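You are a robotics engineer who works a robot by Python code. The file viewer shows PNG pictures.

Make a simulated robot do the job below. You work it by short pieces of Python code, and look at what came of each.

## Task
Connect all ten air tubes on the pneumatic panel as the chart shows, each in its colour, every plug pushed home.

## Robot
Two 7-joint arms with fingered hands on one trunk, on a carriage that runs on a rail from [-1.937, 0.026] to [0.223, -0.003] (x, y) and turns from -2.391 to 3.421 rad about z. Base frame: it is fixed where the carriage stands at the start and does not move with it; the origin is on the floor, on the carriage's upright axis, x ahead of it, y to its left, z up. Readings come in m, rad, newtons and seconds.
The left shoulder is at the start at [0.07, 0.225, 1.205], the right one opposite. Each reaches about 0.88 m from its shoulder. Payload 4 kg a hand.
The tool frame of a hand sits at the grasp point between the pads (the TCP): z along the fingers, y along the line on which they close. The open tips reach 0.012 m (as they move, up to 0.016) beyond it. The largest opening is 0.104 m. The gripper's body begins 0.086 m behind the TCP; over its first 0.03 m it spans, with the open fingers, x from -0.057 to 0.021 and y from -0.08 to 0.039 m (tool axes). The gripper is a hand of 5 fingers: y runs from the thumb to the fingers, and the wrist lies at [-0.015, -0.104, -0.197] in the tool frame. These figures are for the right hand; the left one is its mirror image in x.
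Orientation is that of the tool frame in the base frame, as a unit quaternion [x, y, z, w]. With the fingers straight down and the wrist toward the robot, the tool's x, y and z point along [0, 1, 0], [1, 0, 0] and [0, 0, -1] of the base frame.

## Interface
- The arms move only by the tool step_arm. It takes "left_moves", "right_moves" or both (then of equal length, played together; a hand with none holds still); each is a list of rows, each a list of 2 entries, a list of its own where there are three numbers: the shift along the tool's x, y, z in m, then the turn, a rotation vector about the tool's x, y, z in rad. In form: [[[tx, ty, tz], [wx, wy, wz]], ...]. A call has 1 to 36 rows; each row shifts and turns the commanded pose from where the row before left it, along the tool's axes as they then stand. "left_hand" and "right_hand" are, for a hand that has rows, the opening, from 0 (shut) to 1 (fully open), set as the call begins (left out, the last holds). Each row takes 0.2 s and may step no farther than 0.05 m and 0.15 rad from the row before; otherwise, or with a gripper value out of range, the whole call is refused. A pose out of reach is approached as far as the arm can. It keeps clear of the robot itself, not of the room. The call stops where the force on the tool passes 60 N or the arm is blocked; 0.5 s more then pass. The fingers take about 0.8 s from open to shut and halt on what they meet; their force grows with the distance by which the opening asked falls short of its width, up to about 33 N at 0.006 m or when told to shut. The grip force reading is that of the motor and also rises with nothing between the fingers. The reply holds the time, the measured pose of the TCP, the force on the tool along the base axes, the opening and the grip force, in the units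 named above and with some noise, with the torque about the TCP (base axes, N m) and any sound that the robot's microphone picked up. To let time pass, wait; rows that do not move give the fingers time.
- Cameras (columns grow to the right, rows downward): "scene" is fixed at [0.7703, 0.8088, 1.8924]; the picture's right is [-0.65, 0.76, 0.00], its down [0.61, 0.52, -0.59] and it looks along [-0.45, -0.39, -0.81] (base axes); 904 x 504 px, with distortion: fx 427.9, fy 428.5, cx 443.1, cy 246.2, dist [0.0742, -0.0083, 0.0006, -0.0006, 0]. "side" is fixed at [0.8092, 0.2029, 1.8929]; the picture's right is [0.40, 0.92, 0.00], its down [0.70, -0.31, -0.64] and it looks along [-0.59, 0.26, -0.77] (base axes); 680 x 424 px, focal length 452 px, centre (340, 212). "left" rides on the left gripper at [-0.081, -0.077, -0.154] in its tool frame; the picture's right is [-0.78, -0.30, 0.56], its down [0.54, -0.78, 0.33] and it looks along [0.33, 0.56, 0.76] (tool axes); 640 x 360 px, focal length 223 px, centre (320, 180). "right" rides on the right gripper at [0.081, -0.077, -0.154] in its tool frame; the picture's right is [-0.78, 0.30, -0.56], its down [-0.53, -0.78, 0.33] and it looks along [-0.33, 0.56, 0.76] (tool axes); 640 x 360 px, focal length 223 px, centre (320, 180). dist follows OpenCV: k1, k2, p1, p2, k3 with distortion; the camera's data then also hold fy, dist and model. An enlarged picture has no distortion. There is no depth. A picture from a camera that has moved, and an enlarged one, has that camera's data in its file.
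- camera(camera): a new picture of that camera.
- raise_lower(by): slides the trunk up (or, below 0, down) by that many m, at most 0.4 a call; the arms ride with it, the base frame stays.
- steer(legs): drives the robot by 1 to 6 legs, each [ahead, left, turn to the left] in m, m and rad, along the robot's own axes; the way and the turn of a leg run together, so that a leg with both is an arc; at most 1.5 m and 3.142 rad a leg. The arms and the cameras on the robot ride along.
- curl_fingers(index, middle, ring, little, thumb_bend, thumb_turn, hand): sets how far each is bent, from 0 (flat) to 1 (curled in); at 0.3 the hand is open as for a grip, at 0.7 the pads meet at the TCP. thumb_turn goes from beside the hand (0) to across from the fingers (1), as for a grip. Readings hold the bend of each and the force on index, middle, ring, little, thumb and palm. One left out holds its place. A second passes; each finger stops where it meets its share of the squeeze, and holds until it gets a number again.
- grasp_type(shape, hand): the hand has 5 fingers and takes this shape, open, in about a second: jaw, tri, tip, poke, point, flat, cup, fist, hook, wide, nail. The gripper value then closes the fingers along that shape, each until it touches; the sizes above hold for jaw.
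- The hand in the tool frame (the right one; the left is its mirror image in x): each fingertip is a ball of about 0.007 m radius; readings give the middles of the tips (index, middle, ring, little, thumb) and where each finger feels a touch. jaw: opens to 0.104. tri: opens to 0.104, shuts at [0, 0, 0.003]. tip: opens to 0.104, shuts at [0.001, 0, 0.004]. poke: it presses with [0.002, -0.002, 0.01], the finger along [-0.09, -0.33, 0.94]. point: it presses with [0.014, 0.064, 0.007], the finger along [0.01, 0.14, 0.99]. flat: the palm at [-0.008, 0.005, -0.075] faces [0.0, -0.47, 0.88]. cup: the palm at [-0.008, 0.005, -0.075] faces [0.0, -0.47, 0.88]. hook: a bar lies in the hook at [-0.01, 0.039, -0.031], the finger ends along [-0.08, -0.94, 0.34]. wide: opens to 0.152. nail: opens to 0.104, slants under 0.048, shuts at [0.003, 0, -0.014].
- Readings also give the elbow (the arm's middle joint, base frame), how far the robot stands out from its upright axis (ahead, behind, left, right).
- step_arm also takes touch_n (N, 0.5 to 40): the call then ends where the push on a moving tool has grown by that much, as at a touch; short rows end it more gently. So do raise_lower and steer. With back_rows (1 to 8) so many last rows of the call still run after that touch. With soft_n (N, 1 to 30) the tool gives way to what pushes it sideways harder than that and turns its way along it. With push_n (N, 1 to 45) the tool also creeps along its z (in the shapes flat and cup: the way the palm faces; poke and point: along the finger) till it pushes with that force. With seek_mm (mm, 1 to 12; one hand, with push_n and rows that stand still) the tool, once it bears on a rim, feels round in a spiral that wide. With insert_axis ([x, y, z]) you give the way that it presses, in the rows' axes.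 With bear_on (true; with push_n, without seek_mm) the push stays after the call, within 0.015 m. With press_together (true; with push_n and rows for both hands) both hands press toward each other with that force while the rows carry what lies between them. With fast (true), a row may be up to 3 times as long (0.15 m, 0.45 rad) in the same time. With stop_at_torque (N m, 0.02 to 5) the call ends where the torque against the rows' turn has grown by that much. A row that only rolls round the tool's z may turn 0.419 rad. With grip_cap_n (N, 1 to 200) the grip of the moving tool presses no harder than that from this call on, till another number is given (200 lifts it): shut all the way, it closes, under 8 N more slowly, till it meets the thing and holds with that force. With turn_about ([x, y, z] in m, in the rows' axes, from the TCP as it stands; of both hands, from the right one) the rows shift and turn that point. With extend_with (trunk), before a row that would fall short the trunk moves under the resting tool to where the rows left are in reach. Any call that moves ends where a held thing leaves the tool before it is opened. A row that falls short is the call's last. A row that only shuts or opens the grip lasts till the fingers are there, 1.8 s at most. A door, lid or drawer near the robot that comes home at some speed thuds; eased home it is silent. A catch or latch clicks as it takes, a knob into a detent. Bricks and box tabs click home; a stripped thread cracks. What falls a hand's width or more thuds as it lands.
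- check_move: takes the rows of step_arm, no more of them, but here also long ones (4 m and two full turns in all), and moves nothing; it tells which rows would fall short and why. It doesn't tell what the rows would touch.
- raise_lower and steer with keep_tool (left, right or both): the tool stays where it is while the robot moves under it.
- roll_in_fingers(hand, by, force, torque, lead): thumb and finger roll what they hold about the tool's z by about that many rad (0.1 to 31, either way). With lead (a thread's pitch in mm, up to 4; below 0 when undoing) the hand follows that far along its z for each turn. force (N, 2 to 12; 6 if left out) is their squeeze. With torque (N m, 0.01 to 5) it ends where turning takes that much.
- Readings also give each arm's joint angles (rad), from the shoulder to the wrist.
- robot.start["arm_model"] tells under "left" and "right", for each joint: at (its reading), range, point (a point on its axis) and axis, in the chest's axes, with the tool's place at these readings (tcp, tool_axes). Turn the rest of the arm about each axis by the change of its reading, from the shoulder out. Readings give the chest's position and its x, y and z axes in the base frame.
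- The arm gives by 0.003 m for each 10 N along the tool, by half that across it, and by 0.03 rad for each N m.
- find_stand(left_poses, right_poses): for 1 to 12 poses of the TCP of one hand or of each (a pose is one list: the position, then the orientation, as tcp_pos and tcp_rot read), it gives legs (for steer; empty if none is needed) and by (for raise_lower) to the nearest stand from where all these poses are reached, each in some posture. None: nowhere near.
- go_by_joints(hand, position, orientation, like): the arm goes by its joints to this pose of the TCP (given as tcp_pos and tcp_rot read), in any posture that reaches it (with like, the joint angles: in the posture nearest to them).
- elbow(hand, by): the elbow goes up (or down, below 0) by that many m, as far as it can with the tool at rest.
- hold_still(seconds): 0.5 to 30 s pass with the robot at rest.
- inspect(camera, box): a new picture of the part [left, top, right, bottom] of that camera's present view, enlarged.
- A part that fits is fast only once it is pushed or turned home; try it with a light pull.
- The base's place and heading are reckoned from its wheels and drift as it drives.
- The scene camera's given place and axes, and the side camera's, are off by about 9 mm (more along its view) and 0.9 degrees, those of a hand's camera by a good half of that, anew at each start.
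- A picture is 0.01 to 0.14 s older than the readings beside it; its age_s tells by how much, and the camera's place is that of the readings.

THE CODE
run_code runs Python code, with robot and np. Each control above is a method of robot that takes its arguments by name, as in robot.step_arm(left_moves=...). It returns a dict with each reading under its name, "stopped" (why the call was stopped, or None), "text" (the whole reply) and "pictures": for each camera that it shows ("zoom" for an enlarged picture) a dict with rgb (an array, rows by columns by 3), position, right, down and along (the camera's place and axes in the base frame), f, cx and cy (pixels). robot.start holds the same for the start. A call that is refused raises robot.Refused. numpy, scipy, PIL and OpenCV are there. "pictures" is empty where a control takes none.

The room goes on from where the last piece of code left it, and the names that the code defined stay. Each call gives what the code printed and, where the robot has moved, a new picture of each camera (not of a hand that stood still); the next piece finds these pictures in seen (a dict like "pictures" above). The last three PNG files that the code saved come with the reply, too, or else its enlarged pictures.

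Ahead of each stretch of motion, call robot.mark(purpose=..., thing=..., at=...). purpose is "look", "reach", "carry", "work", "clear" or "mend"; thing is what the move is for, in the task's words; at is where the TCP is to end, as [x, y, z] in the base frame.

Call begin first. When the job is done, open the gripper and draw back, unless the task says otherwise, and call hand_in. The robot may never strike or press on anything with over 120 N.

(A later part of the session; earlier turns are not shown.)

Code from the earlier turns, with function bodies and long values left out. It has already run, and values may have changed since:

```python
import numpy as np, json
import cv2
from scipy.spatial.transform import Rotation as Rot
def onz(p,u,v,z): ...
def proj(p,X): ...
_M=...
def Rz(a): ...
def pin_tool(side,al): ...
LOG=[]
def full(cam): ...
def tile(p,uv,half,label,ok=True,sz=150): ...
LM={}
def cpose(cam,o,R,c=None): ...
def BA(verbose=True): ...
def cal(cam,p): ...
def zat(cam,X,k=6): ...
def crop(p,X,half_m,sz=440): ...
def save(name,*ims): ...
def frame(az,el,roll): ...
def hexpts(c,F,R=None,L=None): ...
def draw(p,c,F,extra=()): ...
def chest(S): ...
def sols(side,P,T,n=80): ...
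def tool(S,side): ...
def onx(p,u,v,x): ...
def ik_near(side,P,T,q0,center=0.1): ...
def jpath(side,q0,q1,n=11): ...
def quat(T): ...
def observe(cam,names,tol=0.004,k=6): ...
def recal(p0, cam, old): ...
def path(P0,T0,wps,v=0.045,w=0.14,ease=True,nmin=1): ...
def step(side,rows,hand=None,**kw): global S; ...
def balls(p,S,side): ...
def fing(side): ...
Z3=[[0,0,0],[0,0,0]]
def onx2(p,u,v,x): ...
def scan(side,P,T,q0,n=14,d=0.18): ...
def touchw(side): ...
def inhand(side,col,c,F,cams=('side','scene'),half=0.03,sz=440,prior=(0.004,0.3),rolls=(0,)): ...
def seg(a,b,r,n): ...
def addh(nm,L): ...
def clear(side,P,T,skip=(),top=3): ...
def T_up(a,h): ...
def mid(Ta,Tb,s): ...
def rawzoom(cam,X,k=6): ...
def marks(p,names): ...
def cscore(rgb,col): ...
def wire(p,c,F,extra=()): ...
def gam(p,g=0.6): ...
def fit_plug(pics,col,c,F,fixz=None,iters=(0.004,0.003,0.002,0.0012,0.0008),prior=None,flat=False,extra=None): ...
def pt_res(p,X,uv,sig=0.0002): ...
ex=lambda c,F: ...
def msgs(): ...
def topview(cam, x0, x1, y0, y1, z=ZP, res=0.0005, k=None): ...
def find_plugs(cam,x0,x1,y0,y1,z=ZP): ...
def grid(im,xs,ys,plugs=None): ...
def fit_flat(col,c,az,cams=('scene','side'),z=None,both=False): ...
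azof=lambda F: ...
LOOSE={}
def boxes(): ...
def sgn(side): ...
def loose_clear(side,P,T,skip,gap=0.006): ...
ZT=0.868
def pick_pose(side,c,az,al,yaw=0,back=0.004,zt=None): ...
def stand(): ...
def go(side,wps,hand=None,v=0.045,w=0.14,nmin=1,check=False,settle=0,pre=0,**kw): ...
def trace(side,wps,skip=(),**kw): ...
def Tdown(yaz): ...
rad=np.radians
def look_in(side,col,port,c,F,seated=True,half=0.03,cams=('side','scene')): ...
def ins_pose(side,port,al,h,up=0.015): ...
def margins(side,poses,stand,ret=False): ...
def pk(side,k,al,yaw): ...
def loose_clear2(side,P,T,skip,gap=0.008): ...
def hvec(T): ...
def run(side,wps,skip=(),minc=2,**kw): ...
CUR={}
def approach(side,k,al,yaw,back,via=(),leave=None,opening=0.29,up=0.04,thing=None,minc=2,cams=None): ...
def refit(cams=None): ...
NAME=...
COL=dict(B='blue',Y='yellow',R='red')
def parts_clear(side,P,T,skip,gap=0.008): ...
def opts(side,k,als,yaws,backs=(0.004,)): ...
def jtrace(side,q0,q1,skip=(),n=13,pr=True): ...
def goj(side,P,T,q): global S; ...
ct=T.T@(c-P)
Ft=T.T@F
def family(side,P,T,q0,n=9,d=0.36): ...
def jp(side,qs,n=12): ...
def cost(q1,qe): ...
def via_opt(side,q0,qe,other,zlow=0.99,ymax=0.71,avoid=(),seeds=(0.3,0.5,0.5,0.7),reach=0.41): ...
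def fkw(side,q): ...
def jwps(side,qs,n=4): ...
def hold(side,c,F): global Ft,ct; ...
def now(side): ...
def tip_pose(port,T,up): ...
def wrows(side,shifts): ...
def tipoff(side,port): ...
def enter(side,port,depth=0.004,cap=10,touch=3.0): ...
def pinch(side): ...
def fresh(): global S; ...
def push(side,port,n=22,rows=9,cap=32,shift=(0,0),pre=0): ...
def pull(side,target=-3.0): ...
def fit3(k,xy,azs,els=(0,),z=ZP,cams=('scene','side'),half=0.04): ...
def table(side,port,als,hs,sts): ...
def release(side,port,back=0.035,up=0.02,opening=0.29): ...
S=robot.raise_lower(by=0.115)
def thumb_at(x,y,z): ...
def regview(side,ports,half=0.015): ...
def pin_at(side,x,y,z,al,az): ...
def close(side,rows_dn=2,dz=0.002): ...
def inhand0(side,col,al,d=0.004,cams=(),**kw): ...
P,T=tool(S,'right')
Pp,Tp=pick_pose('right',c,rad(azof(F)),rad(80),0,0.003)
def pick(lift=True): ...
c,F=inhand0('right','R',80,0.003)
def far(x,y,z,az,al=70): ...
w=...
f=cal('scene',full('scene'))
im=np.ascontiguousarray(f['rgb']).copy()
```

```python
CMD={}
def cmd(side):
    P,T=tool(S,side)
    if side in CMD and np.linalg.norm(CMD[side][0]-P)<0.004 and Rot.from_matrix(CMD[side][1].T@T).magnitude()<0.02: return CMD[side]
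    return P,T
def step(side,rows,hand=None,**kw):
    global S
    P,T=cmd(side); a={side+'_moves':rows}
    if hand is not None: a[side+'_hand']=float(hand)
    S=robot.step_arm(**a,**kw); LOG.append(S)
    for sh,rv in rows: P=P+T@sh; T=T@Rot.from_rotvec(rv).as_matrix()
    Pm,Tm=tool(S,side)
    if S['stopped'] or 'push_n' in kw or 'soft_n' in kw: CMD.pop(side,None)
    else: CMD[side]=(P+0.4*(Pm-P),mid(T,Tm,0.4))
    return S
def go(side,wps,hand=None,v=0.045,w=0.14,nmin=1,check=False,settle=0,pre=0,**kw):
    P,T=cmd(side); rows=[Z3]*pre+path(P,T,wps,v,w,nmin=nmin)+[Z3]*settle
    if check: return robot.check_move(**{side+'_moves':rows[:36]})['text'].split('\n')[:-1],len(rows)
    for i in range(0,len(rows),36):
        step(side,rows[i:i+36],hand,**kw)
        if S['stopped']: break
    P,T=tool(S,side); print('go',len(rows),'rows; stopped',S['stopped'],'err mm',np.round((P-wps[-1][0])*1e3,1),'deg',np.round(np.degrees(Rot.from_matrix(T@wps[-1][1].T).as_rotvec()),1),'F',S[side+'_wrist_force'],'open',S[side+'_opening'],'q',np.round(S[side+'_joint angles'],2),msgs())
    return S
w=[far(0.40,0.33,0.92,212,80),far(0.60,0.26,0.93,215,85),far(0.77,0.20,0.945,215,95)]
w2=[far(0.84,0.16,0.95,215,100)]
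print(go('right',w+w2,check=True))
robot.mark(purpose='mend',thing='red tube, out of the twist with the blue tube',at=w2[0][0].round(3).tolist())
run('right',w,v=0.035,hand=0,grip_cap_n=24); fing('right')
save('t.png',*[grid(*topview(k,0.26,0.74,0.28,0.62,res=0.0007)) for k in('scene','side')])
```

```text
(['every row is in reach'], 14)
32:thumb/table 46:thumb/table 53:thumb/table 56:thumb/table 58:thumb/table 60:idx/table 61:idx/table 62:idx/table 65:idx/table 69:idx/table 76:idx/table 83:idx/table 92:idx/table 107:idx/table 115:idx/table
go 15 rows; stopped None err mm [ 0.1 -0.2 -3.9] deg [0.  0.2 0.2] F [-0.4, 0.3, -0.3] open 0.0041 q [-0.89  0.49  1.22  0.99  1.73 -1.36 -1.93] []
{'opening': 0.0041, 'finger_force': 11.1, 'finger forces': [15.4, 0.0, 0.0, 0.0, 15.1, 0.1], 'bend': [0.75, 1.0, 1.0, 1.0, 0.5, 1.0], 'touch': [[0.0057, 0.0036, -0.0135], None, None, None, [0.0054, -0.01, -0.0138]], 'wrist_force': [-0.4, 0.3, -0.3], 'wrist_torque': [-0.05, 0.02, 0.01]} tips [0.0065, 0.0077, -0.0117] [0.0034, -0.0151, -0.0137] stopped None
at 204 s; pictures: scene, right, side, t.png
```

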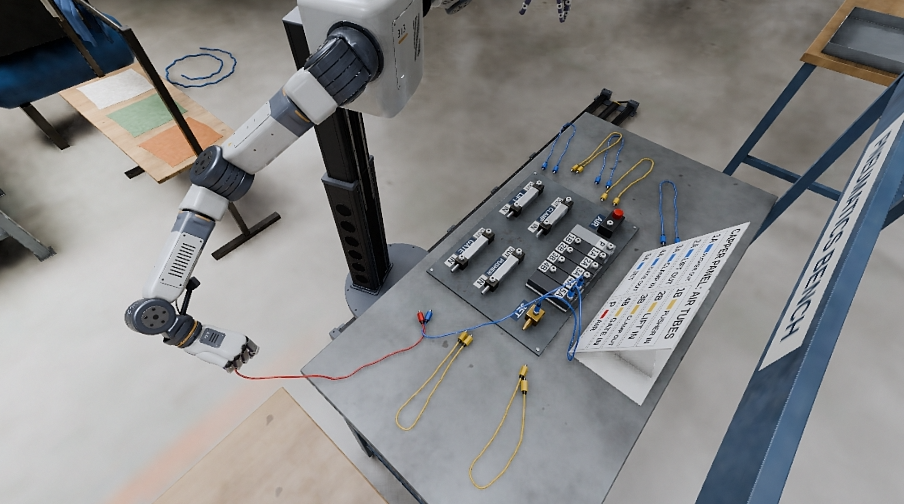

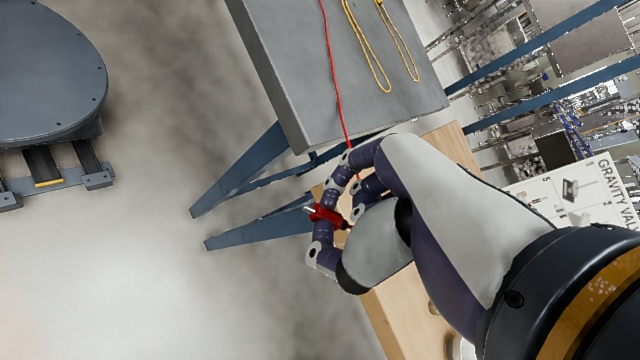

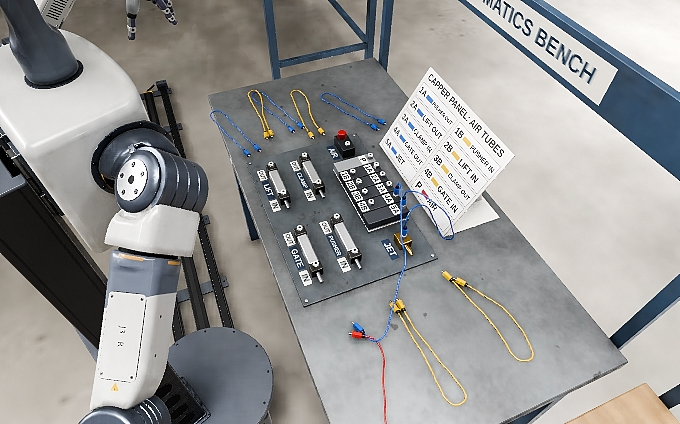

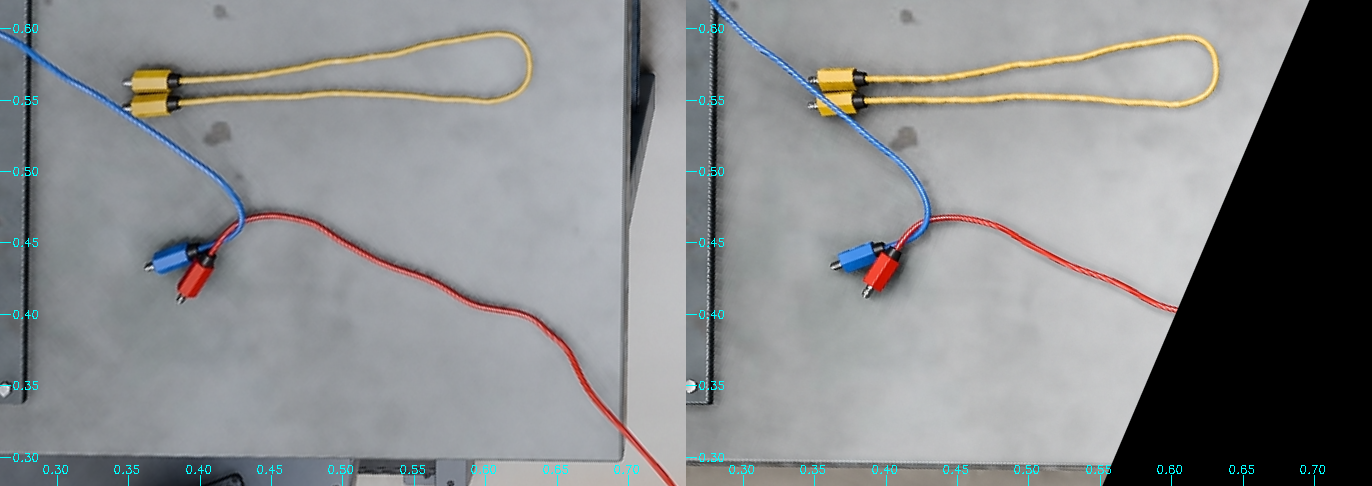

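```python
c,F=inhand0('right','R',90,0.002)
X=np.array([0.405,0.445,0.868]); save('t.png',*[gam(crop(zat(k,X,6),X,0.05,500),0.8) for k in('scene','side')])
```

```text
plug [0.7693 0.1971 0.9375] axis [-0.7436 -0.6615 -0.0977] | tool [ 0.0051 -0.0022 -0.0109] [ 0.9936 -0.112   0.0133] roll 11 30 / 55
alpha 89  centre ahead of pinch 0.0 mm
at 204 s; pictures: p.png, t.png
```

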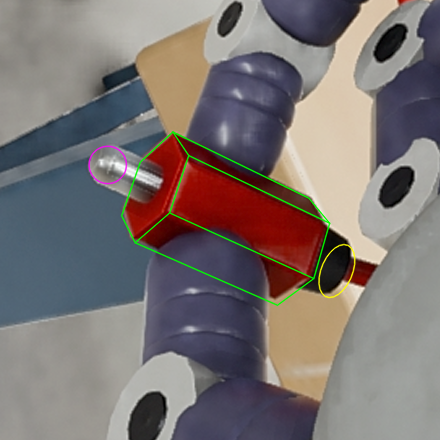

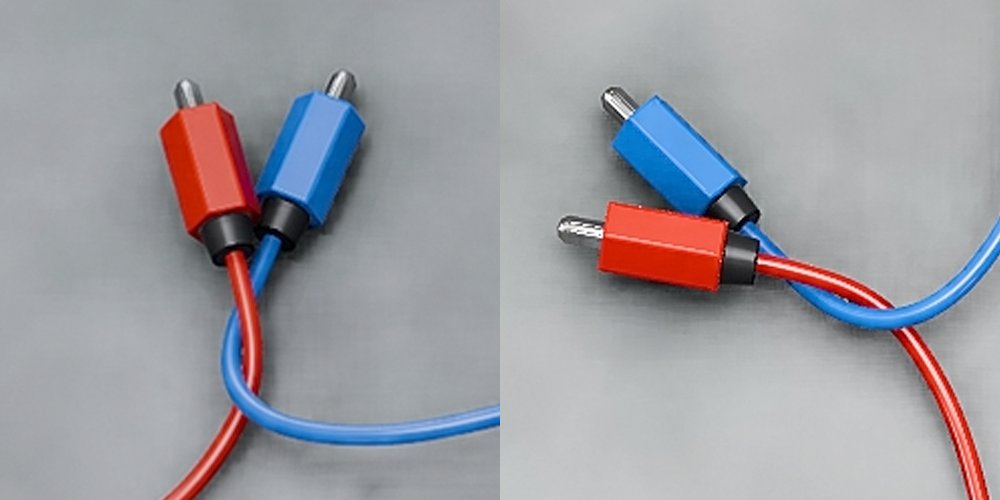

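```python
w=[far(0.865,0.15,0.95,215,110)]
print(go('right',w,check=True))
run('right',w,v=0.02,touch_n=4); fing('right')
save('t.png',*[grid(*topview(k,0.26,0.74,0.28,0.62,res=0.0007)) for k in('scene','side')])
```

```text
(['every row is in reach'], 4)
120:idx/table 134:idx/table 149:idx/table 163:idx/table 177:idx/table 191:idx/table 197:idx/table
go 7 rows; stopped None err mm [-1.2  4.  -1.5] deg [0.5 0.3 0.1] F [0.2, 0.2, 0.4] open 0.0041 q [-0.85  0.72  1.38  0.34  1.81 -1.41 -2.51] []
{'opening': 0.0041, 'finger_force': 10.7, 'finger forces': [15.2, 0.1, 0.1, 0.0, 15.1, 0.1], 'bend': [0.75, 1.0, 1.0, 1.0, 0.5, 1.0], 'touch': [[0.0063, 0.0038, -0.0131], None, None, None, [0.0055, -0.0103, -0.0129]], 'wrist_force': [0.2, 0.2, 0.4], 'wrist_torque': [0.02, -0.01, 0.0]} tips [0.0065, 0.0077, -0.0117] [0.005, -0.0149, -0.0139] stopped None
at 209 s; pictures: scene, right, side, t.png
```

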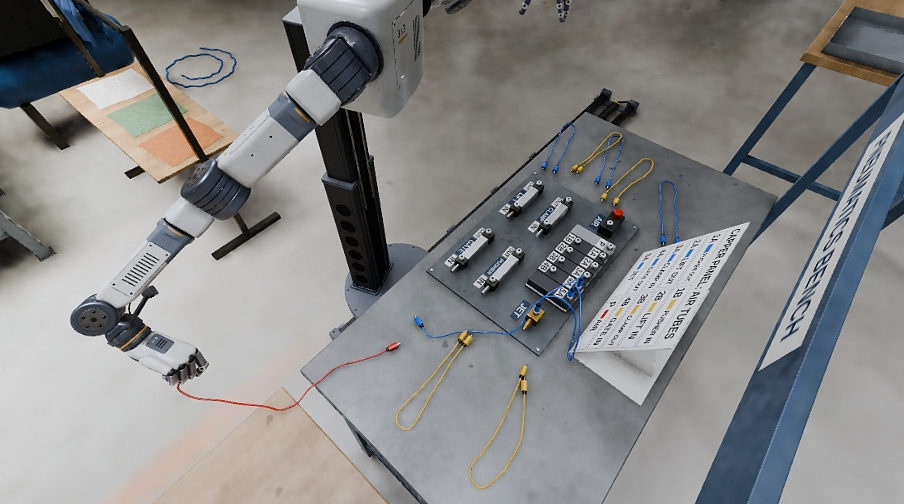

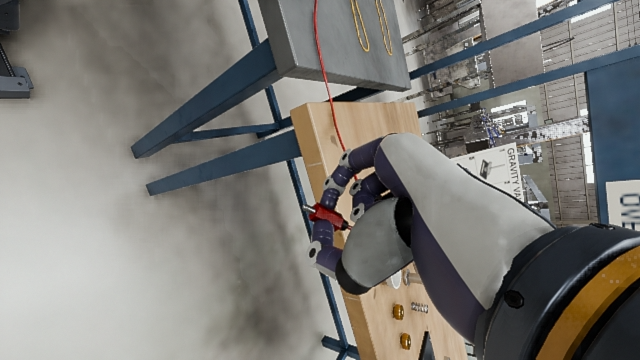

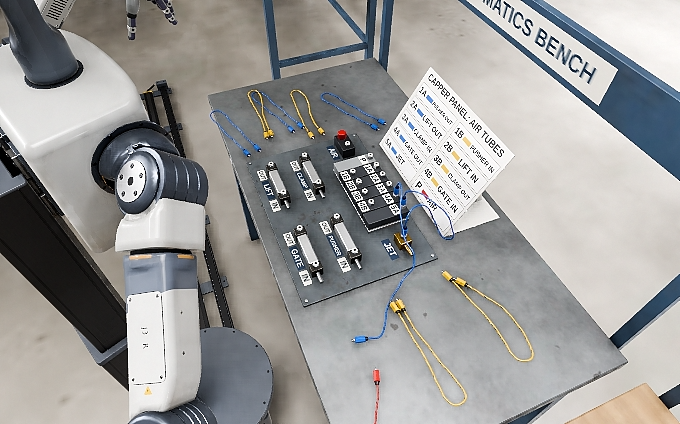

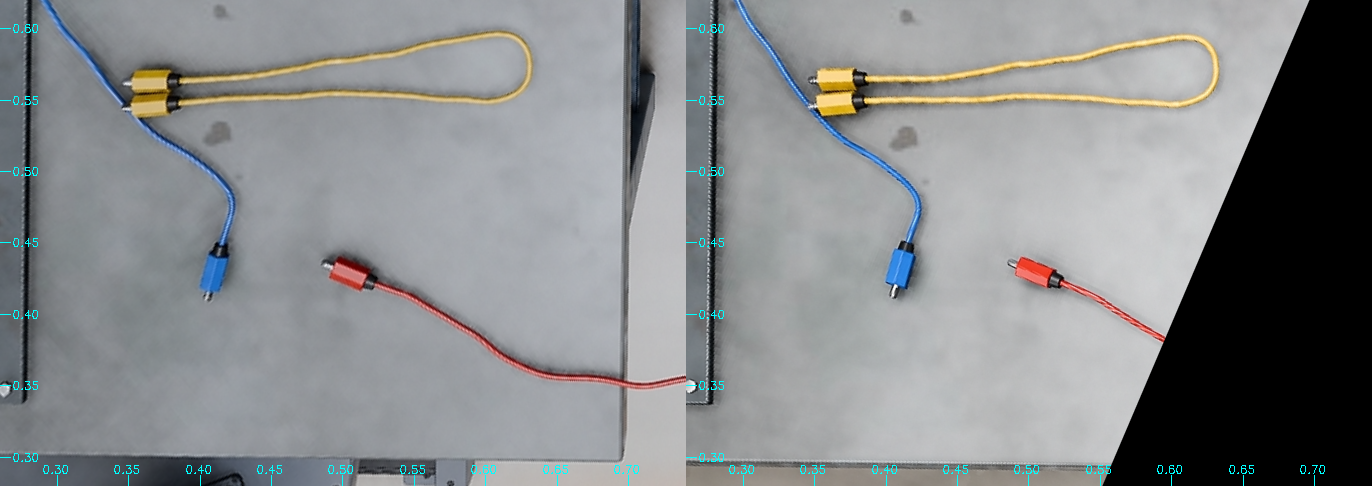

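```python
w=[far(0.74,0.25,1.12,210,95),far(0.53,0.35,1.08,200,85),far(0.37,0.348,0.93,192,84),far(0.35,0.345,0.882,190,84)]
robot.mark(purpose='mend',thing='red tube, back onto the bench',at=w[-1][0].round(3).tolist())
ok=run('right',w,v=0.04); fing('right')
save('t.png',*[grid(*topview(k,0.26,0.78,0.24,0.62,res=0.0007)) for k in('scene',)])
```

```text
200:idx/table 212:idx/table 226:idx/table 241:idx/table 252:idx/table 256:idx/table 254:idx/table 250:idx/table 244:thumb/table 237:thumb/table 228:thumb/table 218:thumb/table 206:thumb/table 186:thumb/table 160:thumb/table 130:thumb/table 98:thumb/table 65:thumb/table 30:thumb/table 15:thumb/table
go 20 rows; stopped None err mm [ 0.8 -0.9 -0.1] deg [-0.1  0.2 -0.1] F [-0.2, -0.7, -0.4] open 0.004 q [-0.81  0.18  0.29  2.02  0.49 -0.62 -0.05] []
{'opening': 0.004, 'finger_force': 11.3, 'finger forces': [16.5, 0.0, 0.0, 0.1, 16.7, 0.0], 'bend': [0.75, 1.0, 1.0, 1.0, 0.5, 1.0], 'touch': [[0.0048, 0.0039, -0.0129], None, None, None, [0.0037, -0.0104, -0.0132]], 'wrist_force': [-0.2, -0.7, -0.4], 'wrist_torque': [-0.01, 0.03, -0.01]} tips [0.0047, 0.0083, -0.0124] [0.0026, -0.014, -0.0148] stopped None
at 214 s; pictures: scene, right, side, t.png
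```

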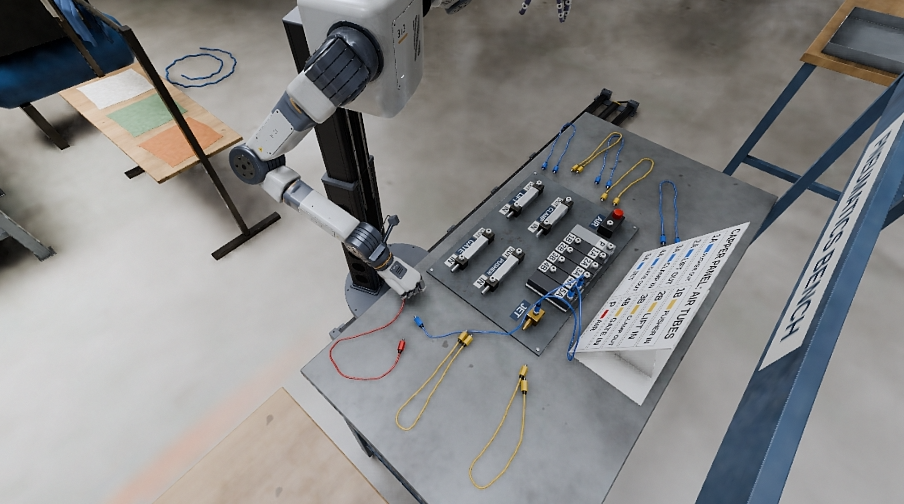

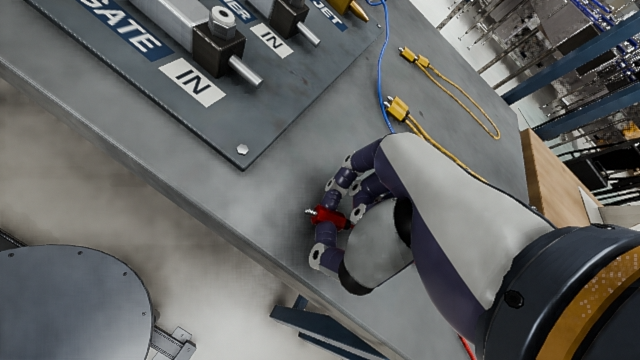

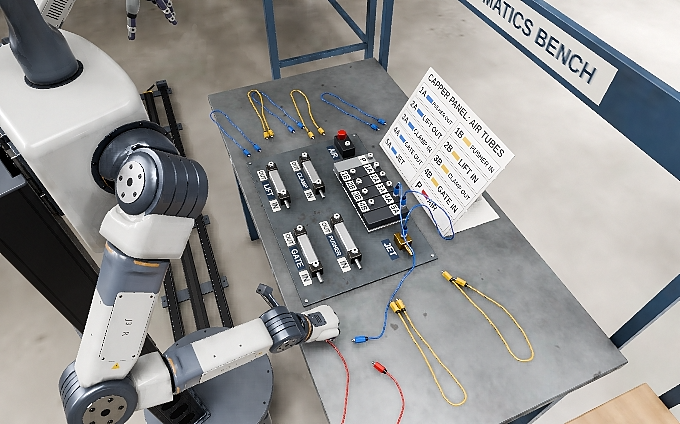

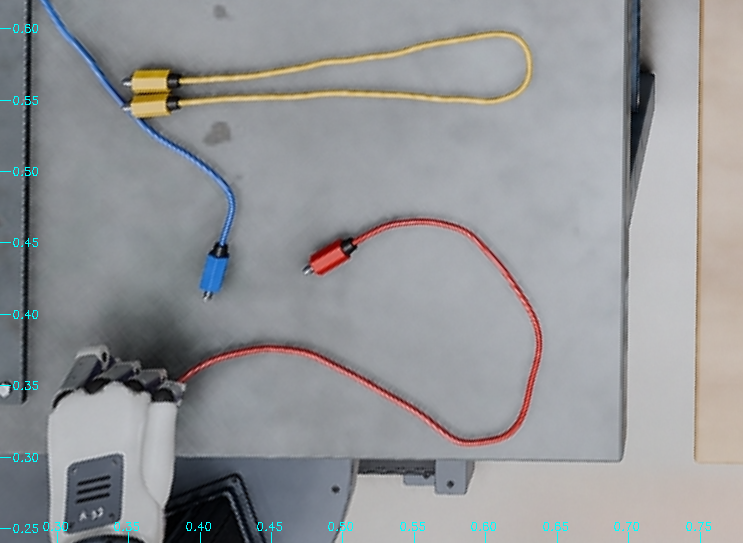

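```python
fit3('B1a',(0.411,0.43),257,cams=('scene','side')); fit3('R2',(0.491,0.44),208); fit3('Y1a',(0.366,0.546),180); fit3('Y1b',(0.366,0.563),180)
go('right',[far(0.35,0.345,0.8695,190,84)],v=0.006,touch_n=3.5)
LOOSE['R1']=(np.array([0.35,0.345,0.866]),frame(rad(195),0,0))
P,T=tool(S,'right'); robot.mark(purpose='clear',thing='red air tube plug',at=(P+[0,0,0.035]).round(3).tolist())
step('right',[Z3]*2,hand=0.29)
opts('right','B1a',(68,),(-15,0))
ok=approach('right','B1a',68,-12,0.006,via=[(P+[0.003,0.003,0.035],T)],up=0.035,minc=-10)
```

```text
B1a [0.411  0.4317 0.8682] az 256 el 3 {'n': 142, 'good': 95}
R2 [0.4868 0.4478 0.8662] az 206 el 2 {'n': 143, 'good': 114}
Y1a [0.3668 0.5473 0.8667] az 184 el 1 {'n': 134, 'good': 96}
Y1b [0.3673 0.5641 0.8666] az 182 el 2 {'n': 129, 'good': 87}
go 4 rows; stopped None err mm [ 2.1 -0.2  0.4] deg [ 0.1  0.1 -0. ] F [0.7, -0.9, -0.5] open 0.0044 q [-0.81  0.22  0.25  1.98  0.46 -0.57  0.01] []
68 0.004 [(-15, {}), (0, {})]
34:thumb/table 39:thumb/table 39:idx/table 39:idx/table 39:idx/table 40:idx/table 40:idx/table 40:thumb/table 40:thumb/table
go 10 rows; stopped None err mm [-0.6  0.3  0.9] deg [0.3 0.1 0. ] F [-0.5, -0.1, -0.2] open 0.0307 q [-0.36  0.99 -0.06  1.4   1.9  -1.05 -1.2 ] []
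B1a [0.4112 0.4303 0.8686] moved [ 0.1 -1.4  0.3] az 256 el 3 {'n': 73, 'good': 59}
at 219 s; pictures: scene, right, side, p.png
```

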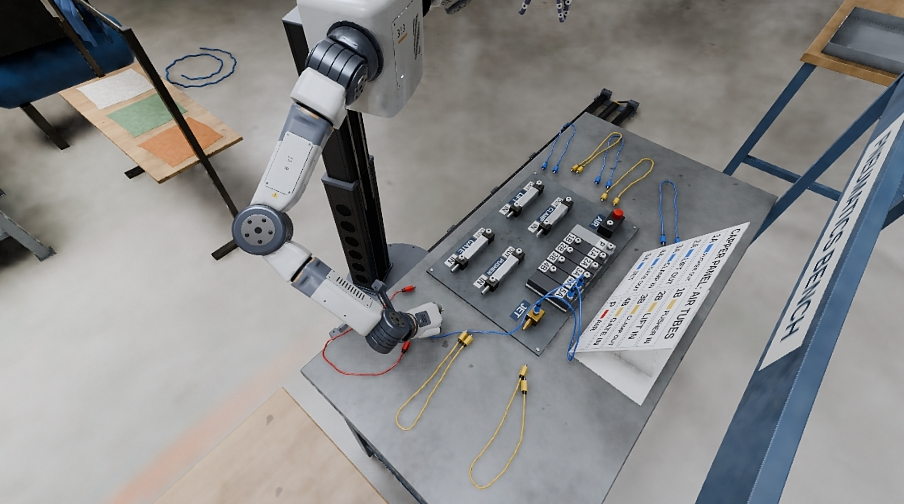

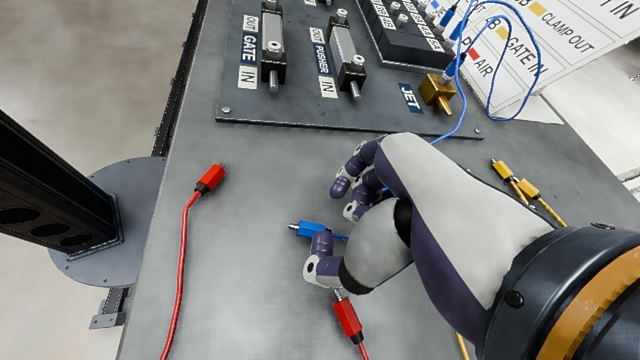

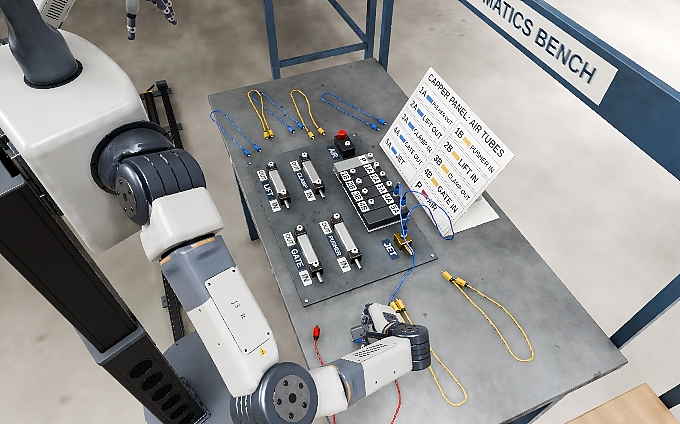

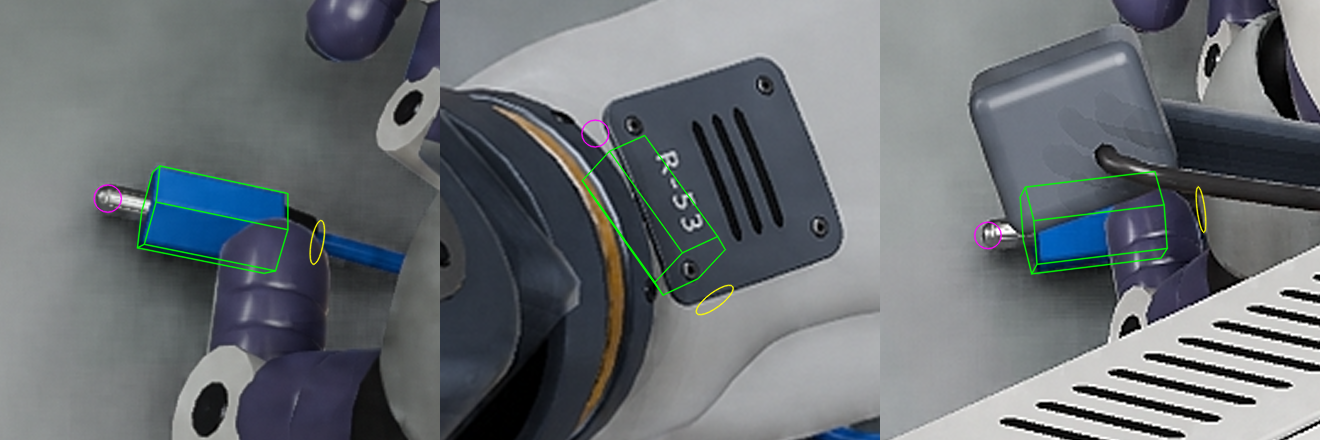

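```python
CUR['back']=0.005
ok=pick(); c,F=inhand0('right','B',68,0.004,cams=('side',))
def plan_to(side,Pe,Te,other=None,like=None,zlow=0.99,avoid=(),extra=(),nmax=4):
    # rows along a joint path to (Pe,Te), tried for several end postures
    qn=np.array(S[side+'_joint angles']); cands=[q for q,e in sols(side,Pe,Te,150)] if like is None else [ik_near(side,Pe,Te,like)[0]]
    rg=_M[side]['rg']; cands=[q for q in cands if np.minimum(q-rg[:,0],rg[:,1]-q).min()>0.15]; cands.sort(key=lambda q:np.linalg.norm(q-qn))
    for qe in cands[:nmax]:
        print('end',np.round(qe,2)); qv=via_opt(side,qn,qe,other,zlow=zlow,avoid=avoid,seeds=(0.4,0.6)); w=jwps(side,[qn,qv,qe]); w[-1]=(Pe,Te)
        ck=go(side,w+list(extra),check=True); print(ck)
        if ck[0][0].startswith('every'): return w
Pe,Te=ins_pose('right','GO',72,68,0.045); P,T=tool(S,'right')
w=[(np.array([0.33,0.42,0.96]),mid(T,Te,0.2)),(np.array([0.17,0.40,1.0]),mid(T,Te,0.7)),(Pe,Te)]
print(go('right',w+[ins_pose('right','GO',72,68,0.012)],check=True)); trace('right',w)
```

```text
go 4 rows; stopped None err mm [ 0.2  0.4 -1. ] deg [ 0.2 -0.1  0.2] F [-0.7, -0.9, -0.7] open 0.0307 q [-0.3   0.91 -0.11  1.28  1.87 -1.06 -1.26] []
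P [0.4109 0.4327 0.8537] tips [0.3924 0.4453 0.867  0.4332 0.4268 0.8695] touch [[0.399, 0.4448, 0.8614], None, None, None, [0.4354, 0.4253, 0.8607]]
[1.1, -0.6, 5.8]
{'opening': 0.0096, 'finger_force': 5.0, 'finger forces': [5.6, 0.0, 0.0, 0.0, 6.2, 0.0], 'bend': [0.74, 0.97, 0.99, 1.0, 0.5, 1.0], 'touch': [[0.0017, 0.007, -0.0125], None, None, None, [0.0028, -0.0106, -0.0124]], 'wrist_force': [0.4, 0.0, 3.2], 'wrist_torque': [-0.02, 0.0, -0.02]} tips [0.0042, 0.0091, -0.0136] [0.0026, -0.0149, -0.0143] stopped None
P [0.4114 0.4325 0.8536] tips [0.4038 0.4376 0.8678 0.4261 0.4285 0.8678] touch [[0.4065, 0.4383, 0.8658], None, None, None, [0.4218, 0.4296, 0.8661]]
{'opening': 0.0089, 'finger_force': 3.1, 'finger forces': [3.0, 0.1, 0.0, 0.0, 3.0, 0.1], 'bend': [0.74, 0.98, 0.99, 1.0, 0.5, 1.0], 'touch': [[0.0016, 0.0063, -0.013], None, None, None, [0.0043, -0.0079, -0.0154]], 'wrist_force': [-0.7, 0.0, 0.8], 'wrist_torque': [-0.01, 0.0, -0.02]} tips [0.0029, 0.0111, -0.0134] [0.0033, -0.0145, -0.0151] stopped None
plug [0.4097 0.432  0.8863] axis [-0.1843 -0.9728  0.1406] | tool [ 0.0044  0.0011 -0.0089] [ 0.9378 -0.2659  0.2232] roll 33 26 / 78
alpha 77  centre ahead of pinch 1.6 mm
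(['every row is in reach'], 14)
48:thumb/table 85:thumb/table 96:idx/rodG 92:idx/GI 84:idx/GI 83:idx/GI 86:idx/GI 88:thumb/GI 89:thumb/GI 84:idx/GO 65:idx/GO 46:idx/GO 36:thumb/GO
at 225 s; pictures: scene, right, side, p.png
```

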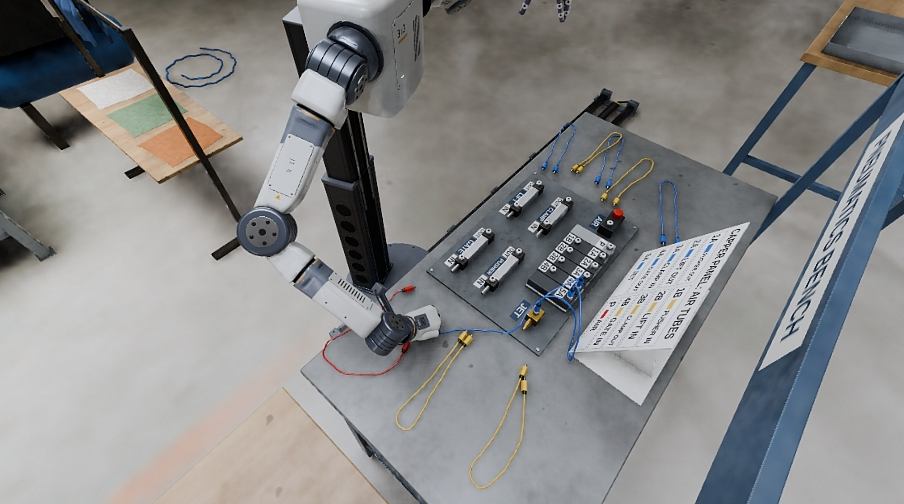

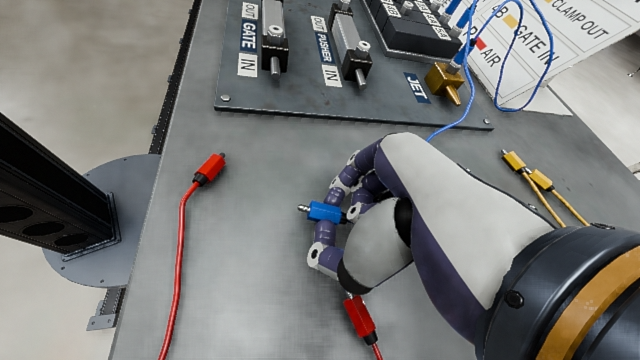

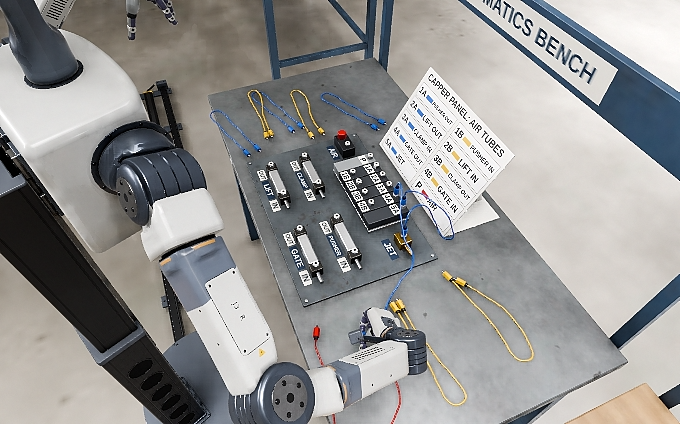

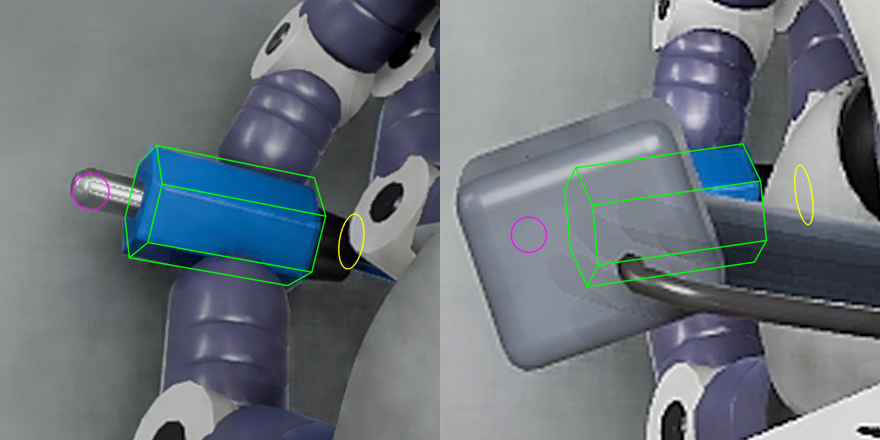

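```python
def inhand0(side,col,al=None,d=0.004,cams=(),port=None,seated=False,half=0.03):
    P,T=tool(S,side); pn=pinch(side)
    if al is None: c,F=now(side); rolls=(0,)
    else: a=T@pin_tool(side,rad(al)); F=np.stack([np.cross(T[:,1],a),T[:,1],a],1); c=pn+a*d; rolls=(0,0.35,-0.35)
    pics=[crop(zat(side,c,3.5),c,half,440)]+[crop(zat(k,c),c,half,440) for k in cams]
    def ex(c,F):
        v=pn-c; v=v-F[:,2]*(v@F[:,2]); r=list(T.T@v/[0.002,0.0007,0.002])
        if seated: r+=list((c+F[:,2]*(c[2]-LM[port][2]+0.001)-LM[port])[:2]/0.0004)
        return r
    res=[fit_plug(pics,col,c,F@Rz(r),prior=(0.004,0.25),extra=ex) for r in rolls]; c,F,i=max(res,key=lambda r:r[2]['good']); hold(side,c,F)
    save('p.png',*[wire(gam(p,0.8),c,F,[LM[port]] if port else []) for p in pics])
    print('alpha %.0f a_y %.2f ahead %.1f mm'%(np.degrees(np.arctan2(Ft[0,2]*sgn(side)[0],Ft[2,2])),Ft[1,2],1e3*(c-pn)@F[:,2]),'ct',np.round(ct,4),'axis',np.round(F[:,2],2),i)
    if port: print('   centre',np.round((c-LM[port])*1e3,1),'tip',np.round((c+F[:,2]*0.022-LM[port])*1e3,1),'pinch',np.round((pn-LM[port])*1e3,1))
    return c,F
robot.mark(purpose='carry',thing='blue air tube plug to GATE OUT',at=ins_pose('right','GO',74,68,0.016)[0].round(3).tolist())
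Pe,Te=ins_pose('right','GO',74,68,0.04); P,T=tool(S,'right')
w=[(np.array([0.37,0.42,1.02]),mid(T,Te,0.2)),(np.array([0.19,0.39,1.06]),mid(T,Te,0.7)),(Pe,Te)]
ok=run('right',w,skip=('GO',),hand=0,grip_cap_n=24,settle=1); fing('right')
c,F=inhand0('right','B',77,0.004,cams=('scene','side'),port='GO')
```

```text
53:thumb/table 100:thumb/table 139:thumb/table 163:idx/plate 166:idx/rodG 164:idx/GI 156:idx/GI 150:idx/GI 148:idx/GI 149:idx/GI 149:thumb/GI 142:thumb/GI 125:thumb/GI 96:thumb/cylG 57:thumb/cylG 41:thumb/cylG
NOT RUN 41 (['right hand would fall short: row 9, 10, 11, 12 (row 9: joint 4 at its end (1 is at the shoulder); short by 0.026 m and 0.105 rad; another posture of the arm reaches the last pose; with extend_with the robot looks for a place from which the rows are in reach)'], 16)
{'opening': 0.0089, 'finger_force': 3.1, 'finger forces': [3.0, 0.1, 0.0, 0.0, 3.0, 0.1], 'bend': [0.74, 0.98, 0.99, 1.0, 0.5, 1.0], 'touch': [[0.0016, 0.0063, -0.013], None, None, None, [0.0043, -0.0079, -0.0154]], 'wrist_force': [-0.7, 0.0, 0.8], 'wrist_torque': [-0.01, 0.0, -0.02]} tips [0.0029, 0.0111, -0.0134] [0.0033, -0.0145, -0.0151] stopped None
alpha 77 a_y -0.24 ahead 3.3 mm ct [ 0.0067 -0.0012 -0.0143] axis [-0.21 -0.97  0.15] {'n': 75, 'good': 27}
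   centre [342.1  26.  -20.3] tip [337.5   4.7 -17. ] pinch [344.1  28.8 -21.7]
at 225 s; pictures: scene, side, p.png
```

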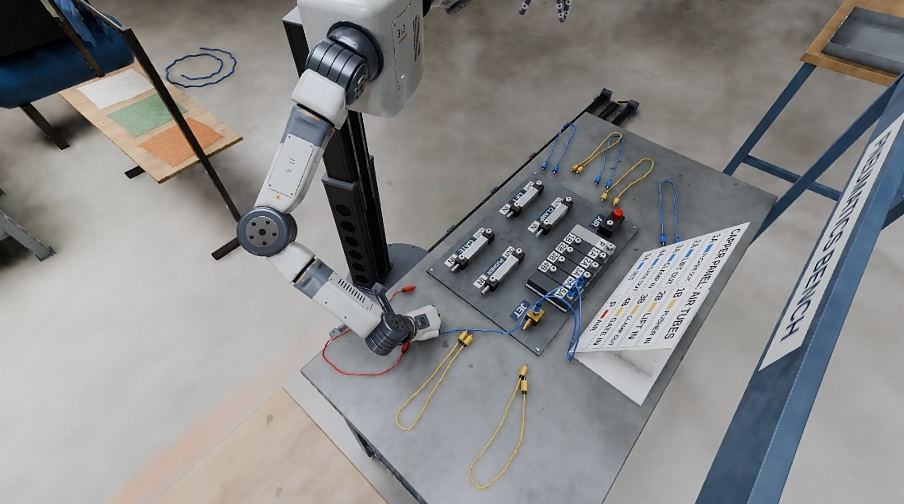

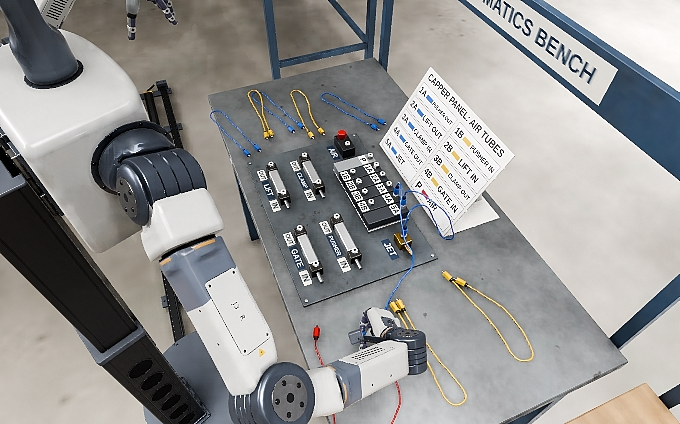

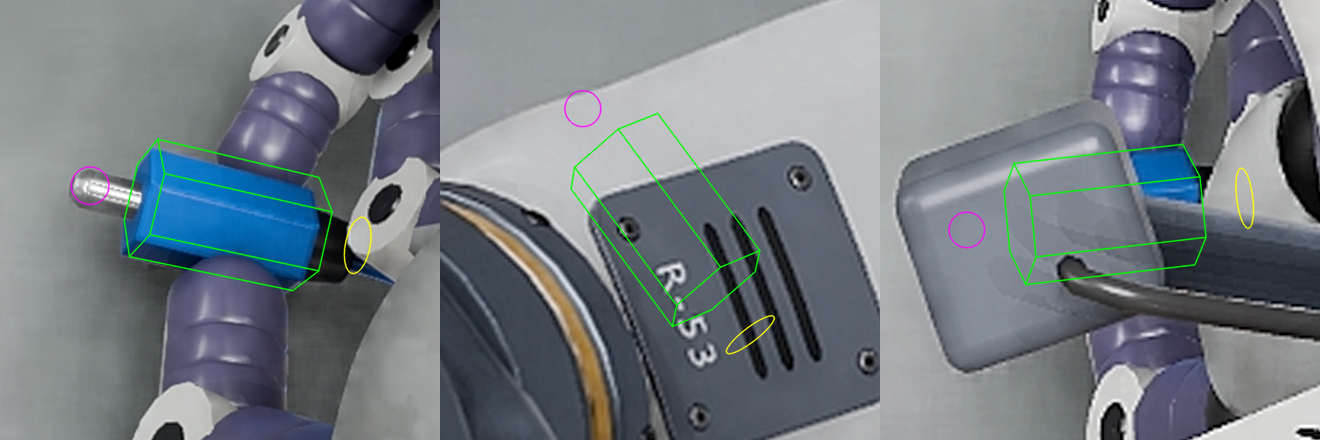

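```python
w=[(np.array([0.38,0.44,1.01]),mid(T,Te,0.2)),(np.array([0.21,0.45,1.02]),mid(T,Te,0.7)),(Pe,Te)]
ok=run('right',w,skip=('GO',),hand=0,grip_cap_n=24,settle=1); fing('right')
if ok: c,F=inhand0('right','B',77,0.004,cams=('scene','side'),port='GO')
```

```text
54:thumb/table 102:thumb/table 140:thumb/table 157:thumb/table 157:idx/plate 154:idx/plate 144:idx/GI 131:idx/GI 122:idx/GI 116:idx/GI 111:thumb/GI 103:thumb/GI 90:thumb/GI 75:thumb/cylG 51:thumb/cylG 41:thumb/cylG
go 17 rows; stopped None err mm [-0.6  0.9 -4.5] deg [-0.4  0.2  0. ] F [0.2, 0.3, 0.5] open 0.0062 q [-0.35  0.14 -0.69  1.74 -1.55 -0.78  0.21] []
{'opening': 0.0062, 'finger_force': 10.5, 'finger forces': [10.7, 0.0, 0.1, 0.0, 10.8, 0.1], 'bend': [0.75, 1.0, 1.0, 1.0, 0.5, 1.0], 'touch': [[0.0042, 0.0048, -0.0139], None, None, None, [0.0037, -0.0087, -0.0145]], 'wrist_force': [0.2, 0.3, 0.5], 'wrist_torque': [0.01, 0.03, -0.03]} tips [0.0053, 0.0087, -0.013] [0.0037, -0.0127, -0.0151] stopped None
alpha 77 a_y -0.15 ahead 4.2 mm ct [ 0.0084 -0.0018 -0.0118] axis [ 0.11 -0.11 -0.99] {'n': 123, 'good': 58}
   centre [ 0.9  1.1 29.3] tip [ 3.4 -1.3  7.5] pinch [ 0.7  0.  33.6]
at 229 s; pictures: scene, right, side, p.png
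```

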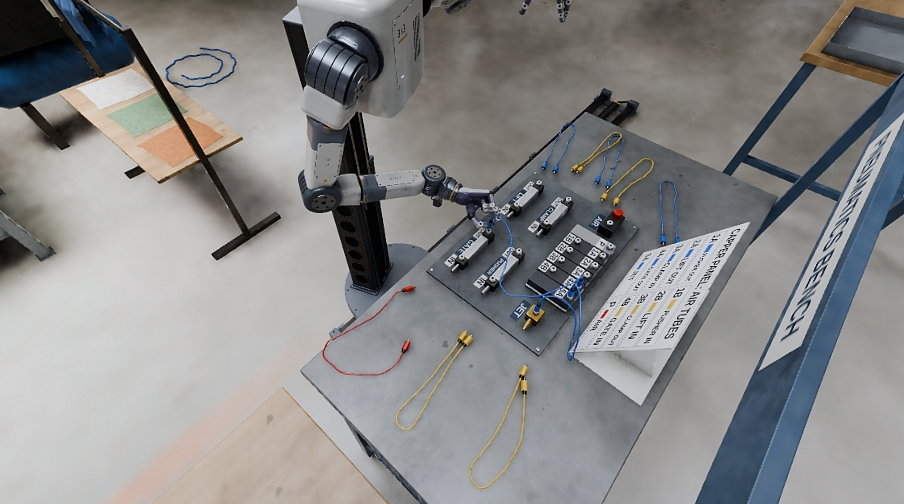

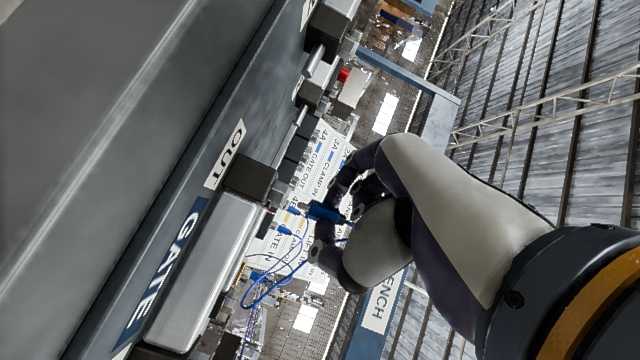

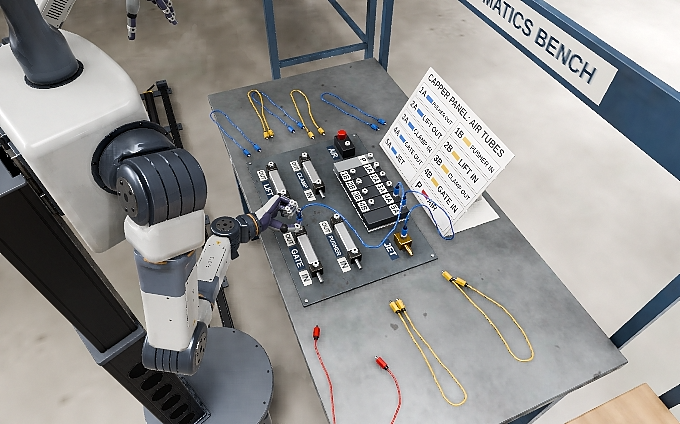

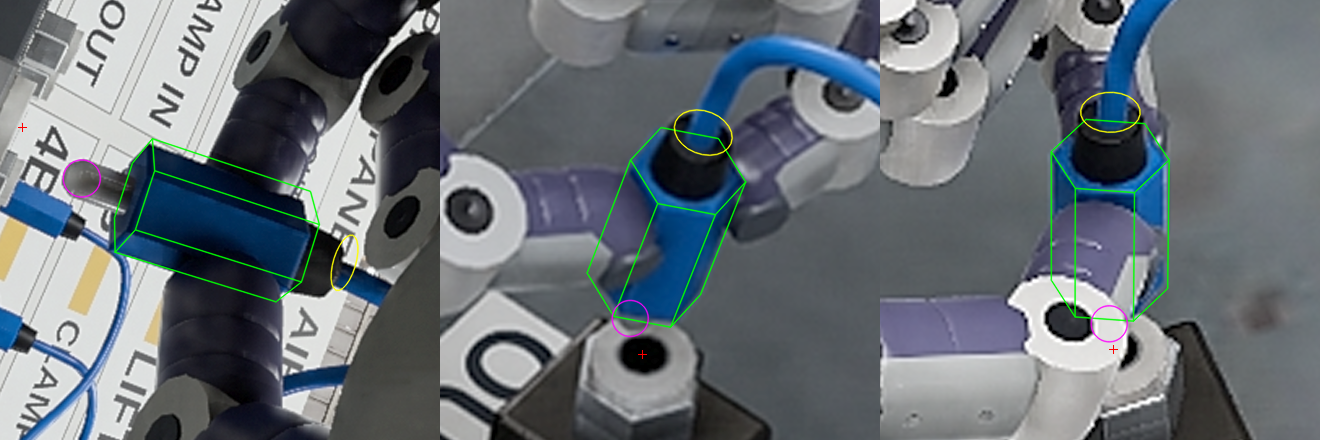

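```python
def align(side,col,port,T=None,cams=('scene','side'),up=0.0025):
    T=cmd(side)[1] if T is None else T
    go(side,[tip_pose(port,T,up)],v=0.006,settle=1)
    return inhand0(side,col,cams=cams,port=port)
def seat(side,col,port,cams=('scene','side')):
    robot.mark(purpose='work',thing=COL[col]+' plug into port '+NAME[port],at=(tool(S,side)[0]-[0,0,0.012]).round(3).tolist())
    enter(side,port); c,F=inhand0(side,col,cams=cams,port=port); t=tipoff(side,port)
    if t[2]>-0.0012 or np.hypot(*t[:2])>0.003: print('NOT IN'); return False
    s=np.r_[-(c-F[:,2]*((c-pinch(side))@F[:,2])-LM[port])[:2],0]
    if np.linalg.norm(s)>0.0012 or t[2]>-0.0035:
        step(side,wrows(side,[s/2+[0,0,-0.0007]]*2+[[0,0,-0.0015]])+[Z3],touch_n=6); print(S['stopped'] and 'touch',S[side+'_wrist_force'])
        c,F=inhand0(side,col,cams=cams,port=port,seated=True)
    return True
c,F=align('right','B','GO')
ok=seat('right','B','GO')
```

```text
go 3 rows; stopped None err mm [0.5 1.1 0.2] deg [-0.3  0.1  0. ] F [0.6, 0.5, 0.2] open 0.0062 q [-0.3   0.17 -0.74  1.71 -1.52 -0.83  0.24] []
alpha 76 a_y -0.16 ahead 6.3 mm ct [ 0.0106 -0.0019 -0.012 ] axis [ 0.13 -0.11 -0.99] {'n': 121, 'good': 55}
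   centre [-2.2  2.6 22.4] tip [0.7 0.3 0.7] pinch [-2.2  2.3 28.8]
enter stopped in row 3 (right hand): the force on the tool changed by as much as was asked; the commanded pose now lies on the row's line, as far along as the tool got tip [ 0.1  0.8 -2. ] F [-1.0, 0.3, 0.1] [7.0, 0.0, 0.0, 0.0, 7.1, 0.0] ["stopped in row 3 (right hand): the force on the tool changed by as much as was asked; the commanded pose now lies on the row's line, as far along as the tool got"]
alpha 78 a_y -0.05 ahead 5.8 mm ct [ 0.0093 -0.001  -0.0119] axis [ 0.02 -0.09 -1.  ] {'n': 127, 'good': 71}
   centre [-3.5  3.8 20.9] tip [-3.1  1.8 -0.9] pinch [-2.3  2.5 26.9]
NOT IN
at 232 s; pictures: scene, right, side, p.png
```

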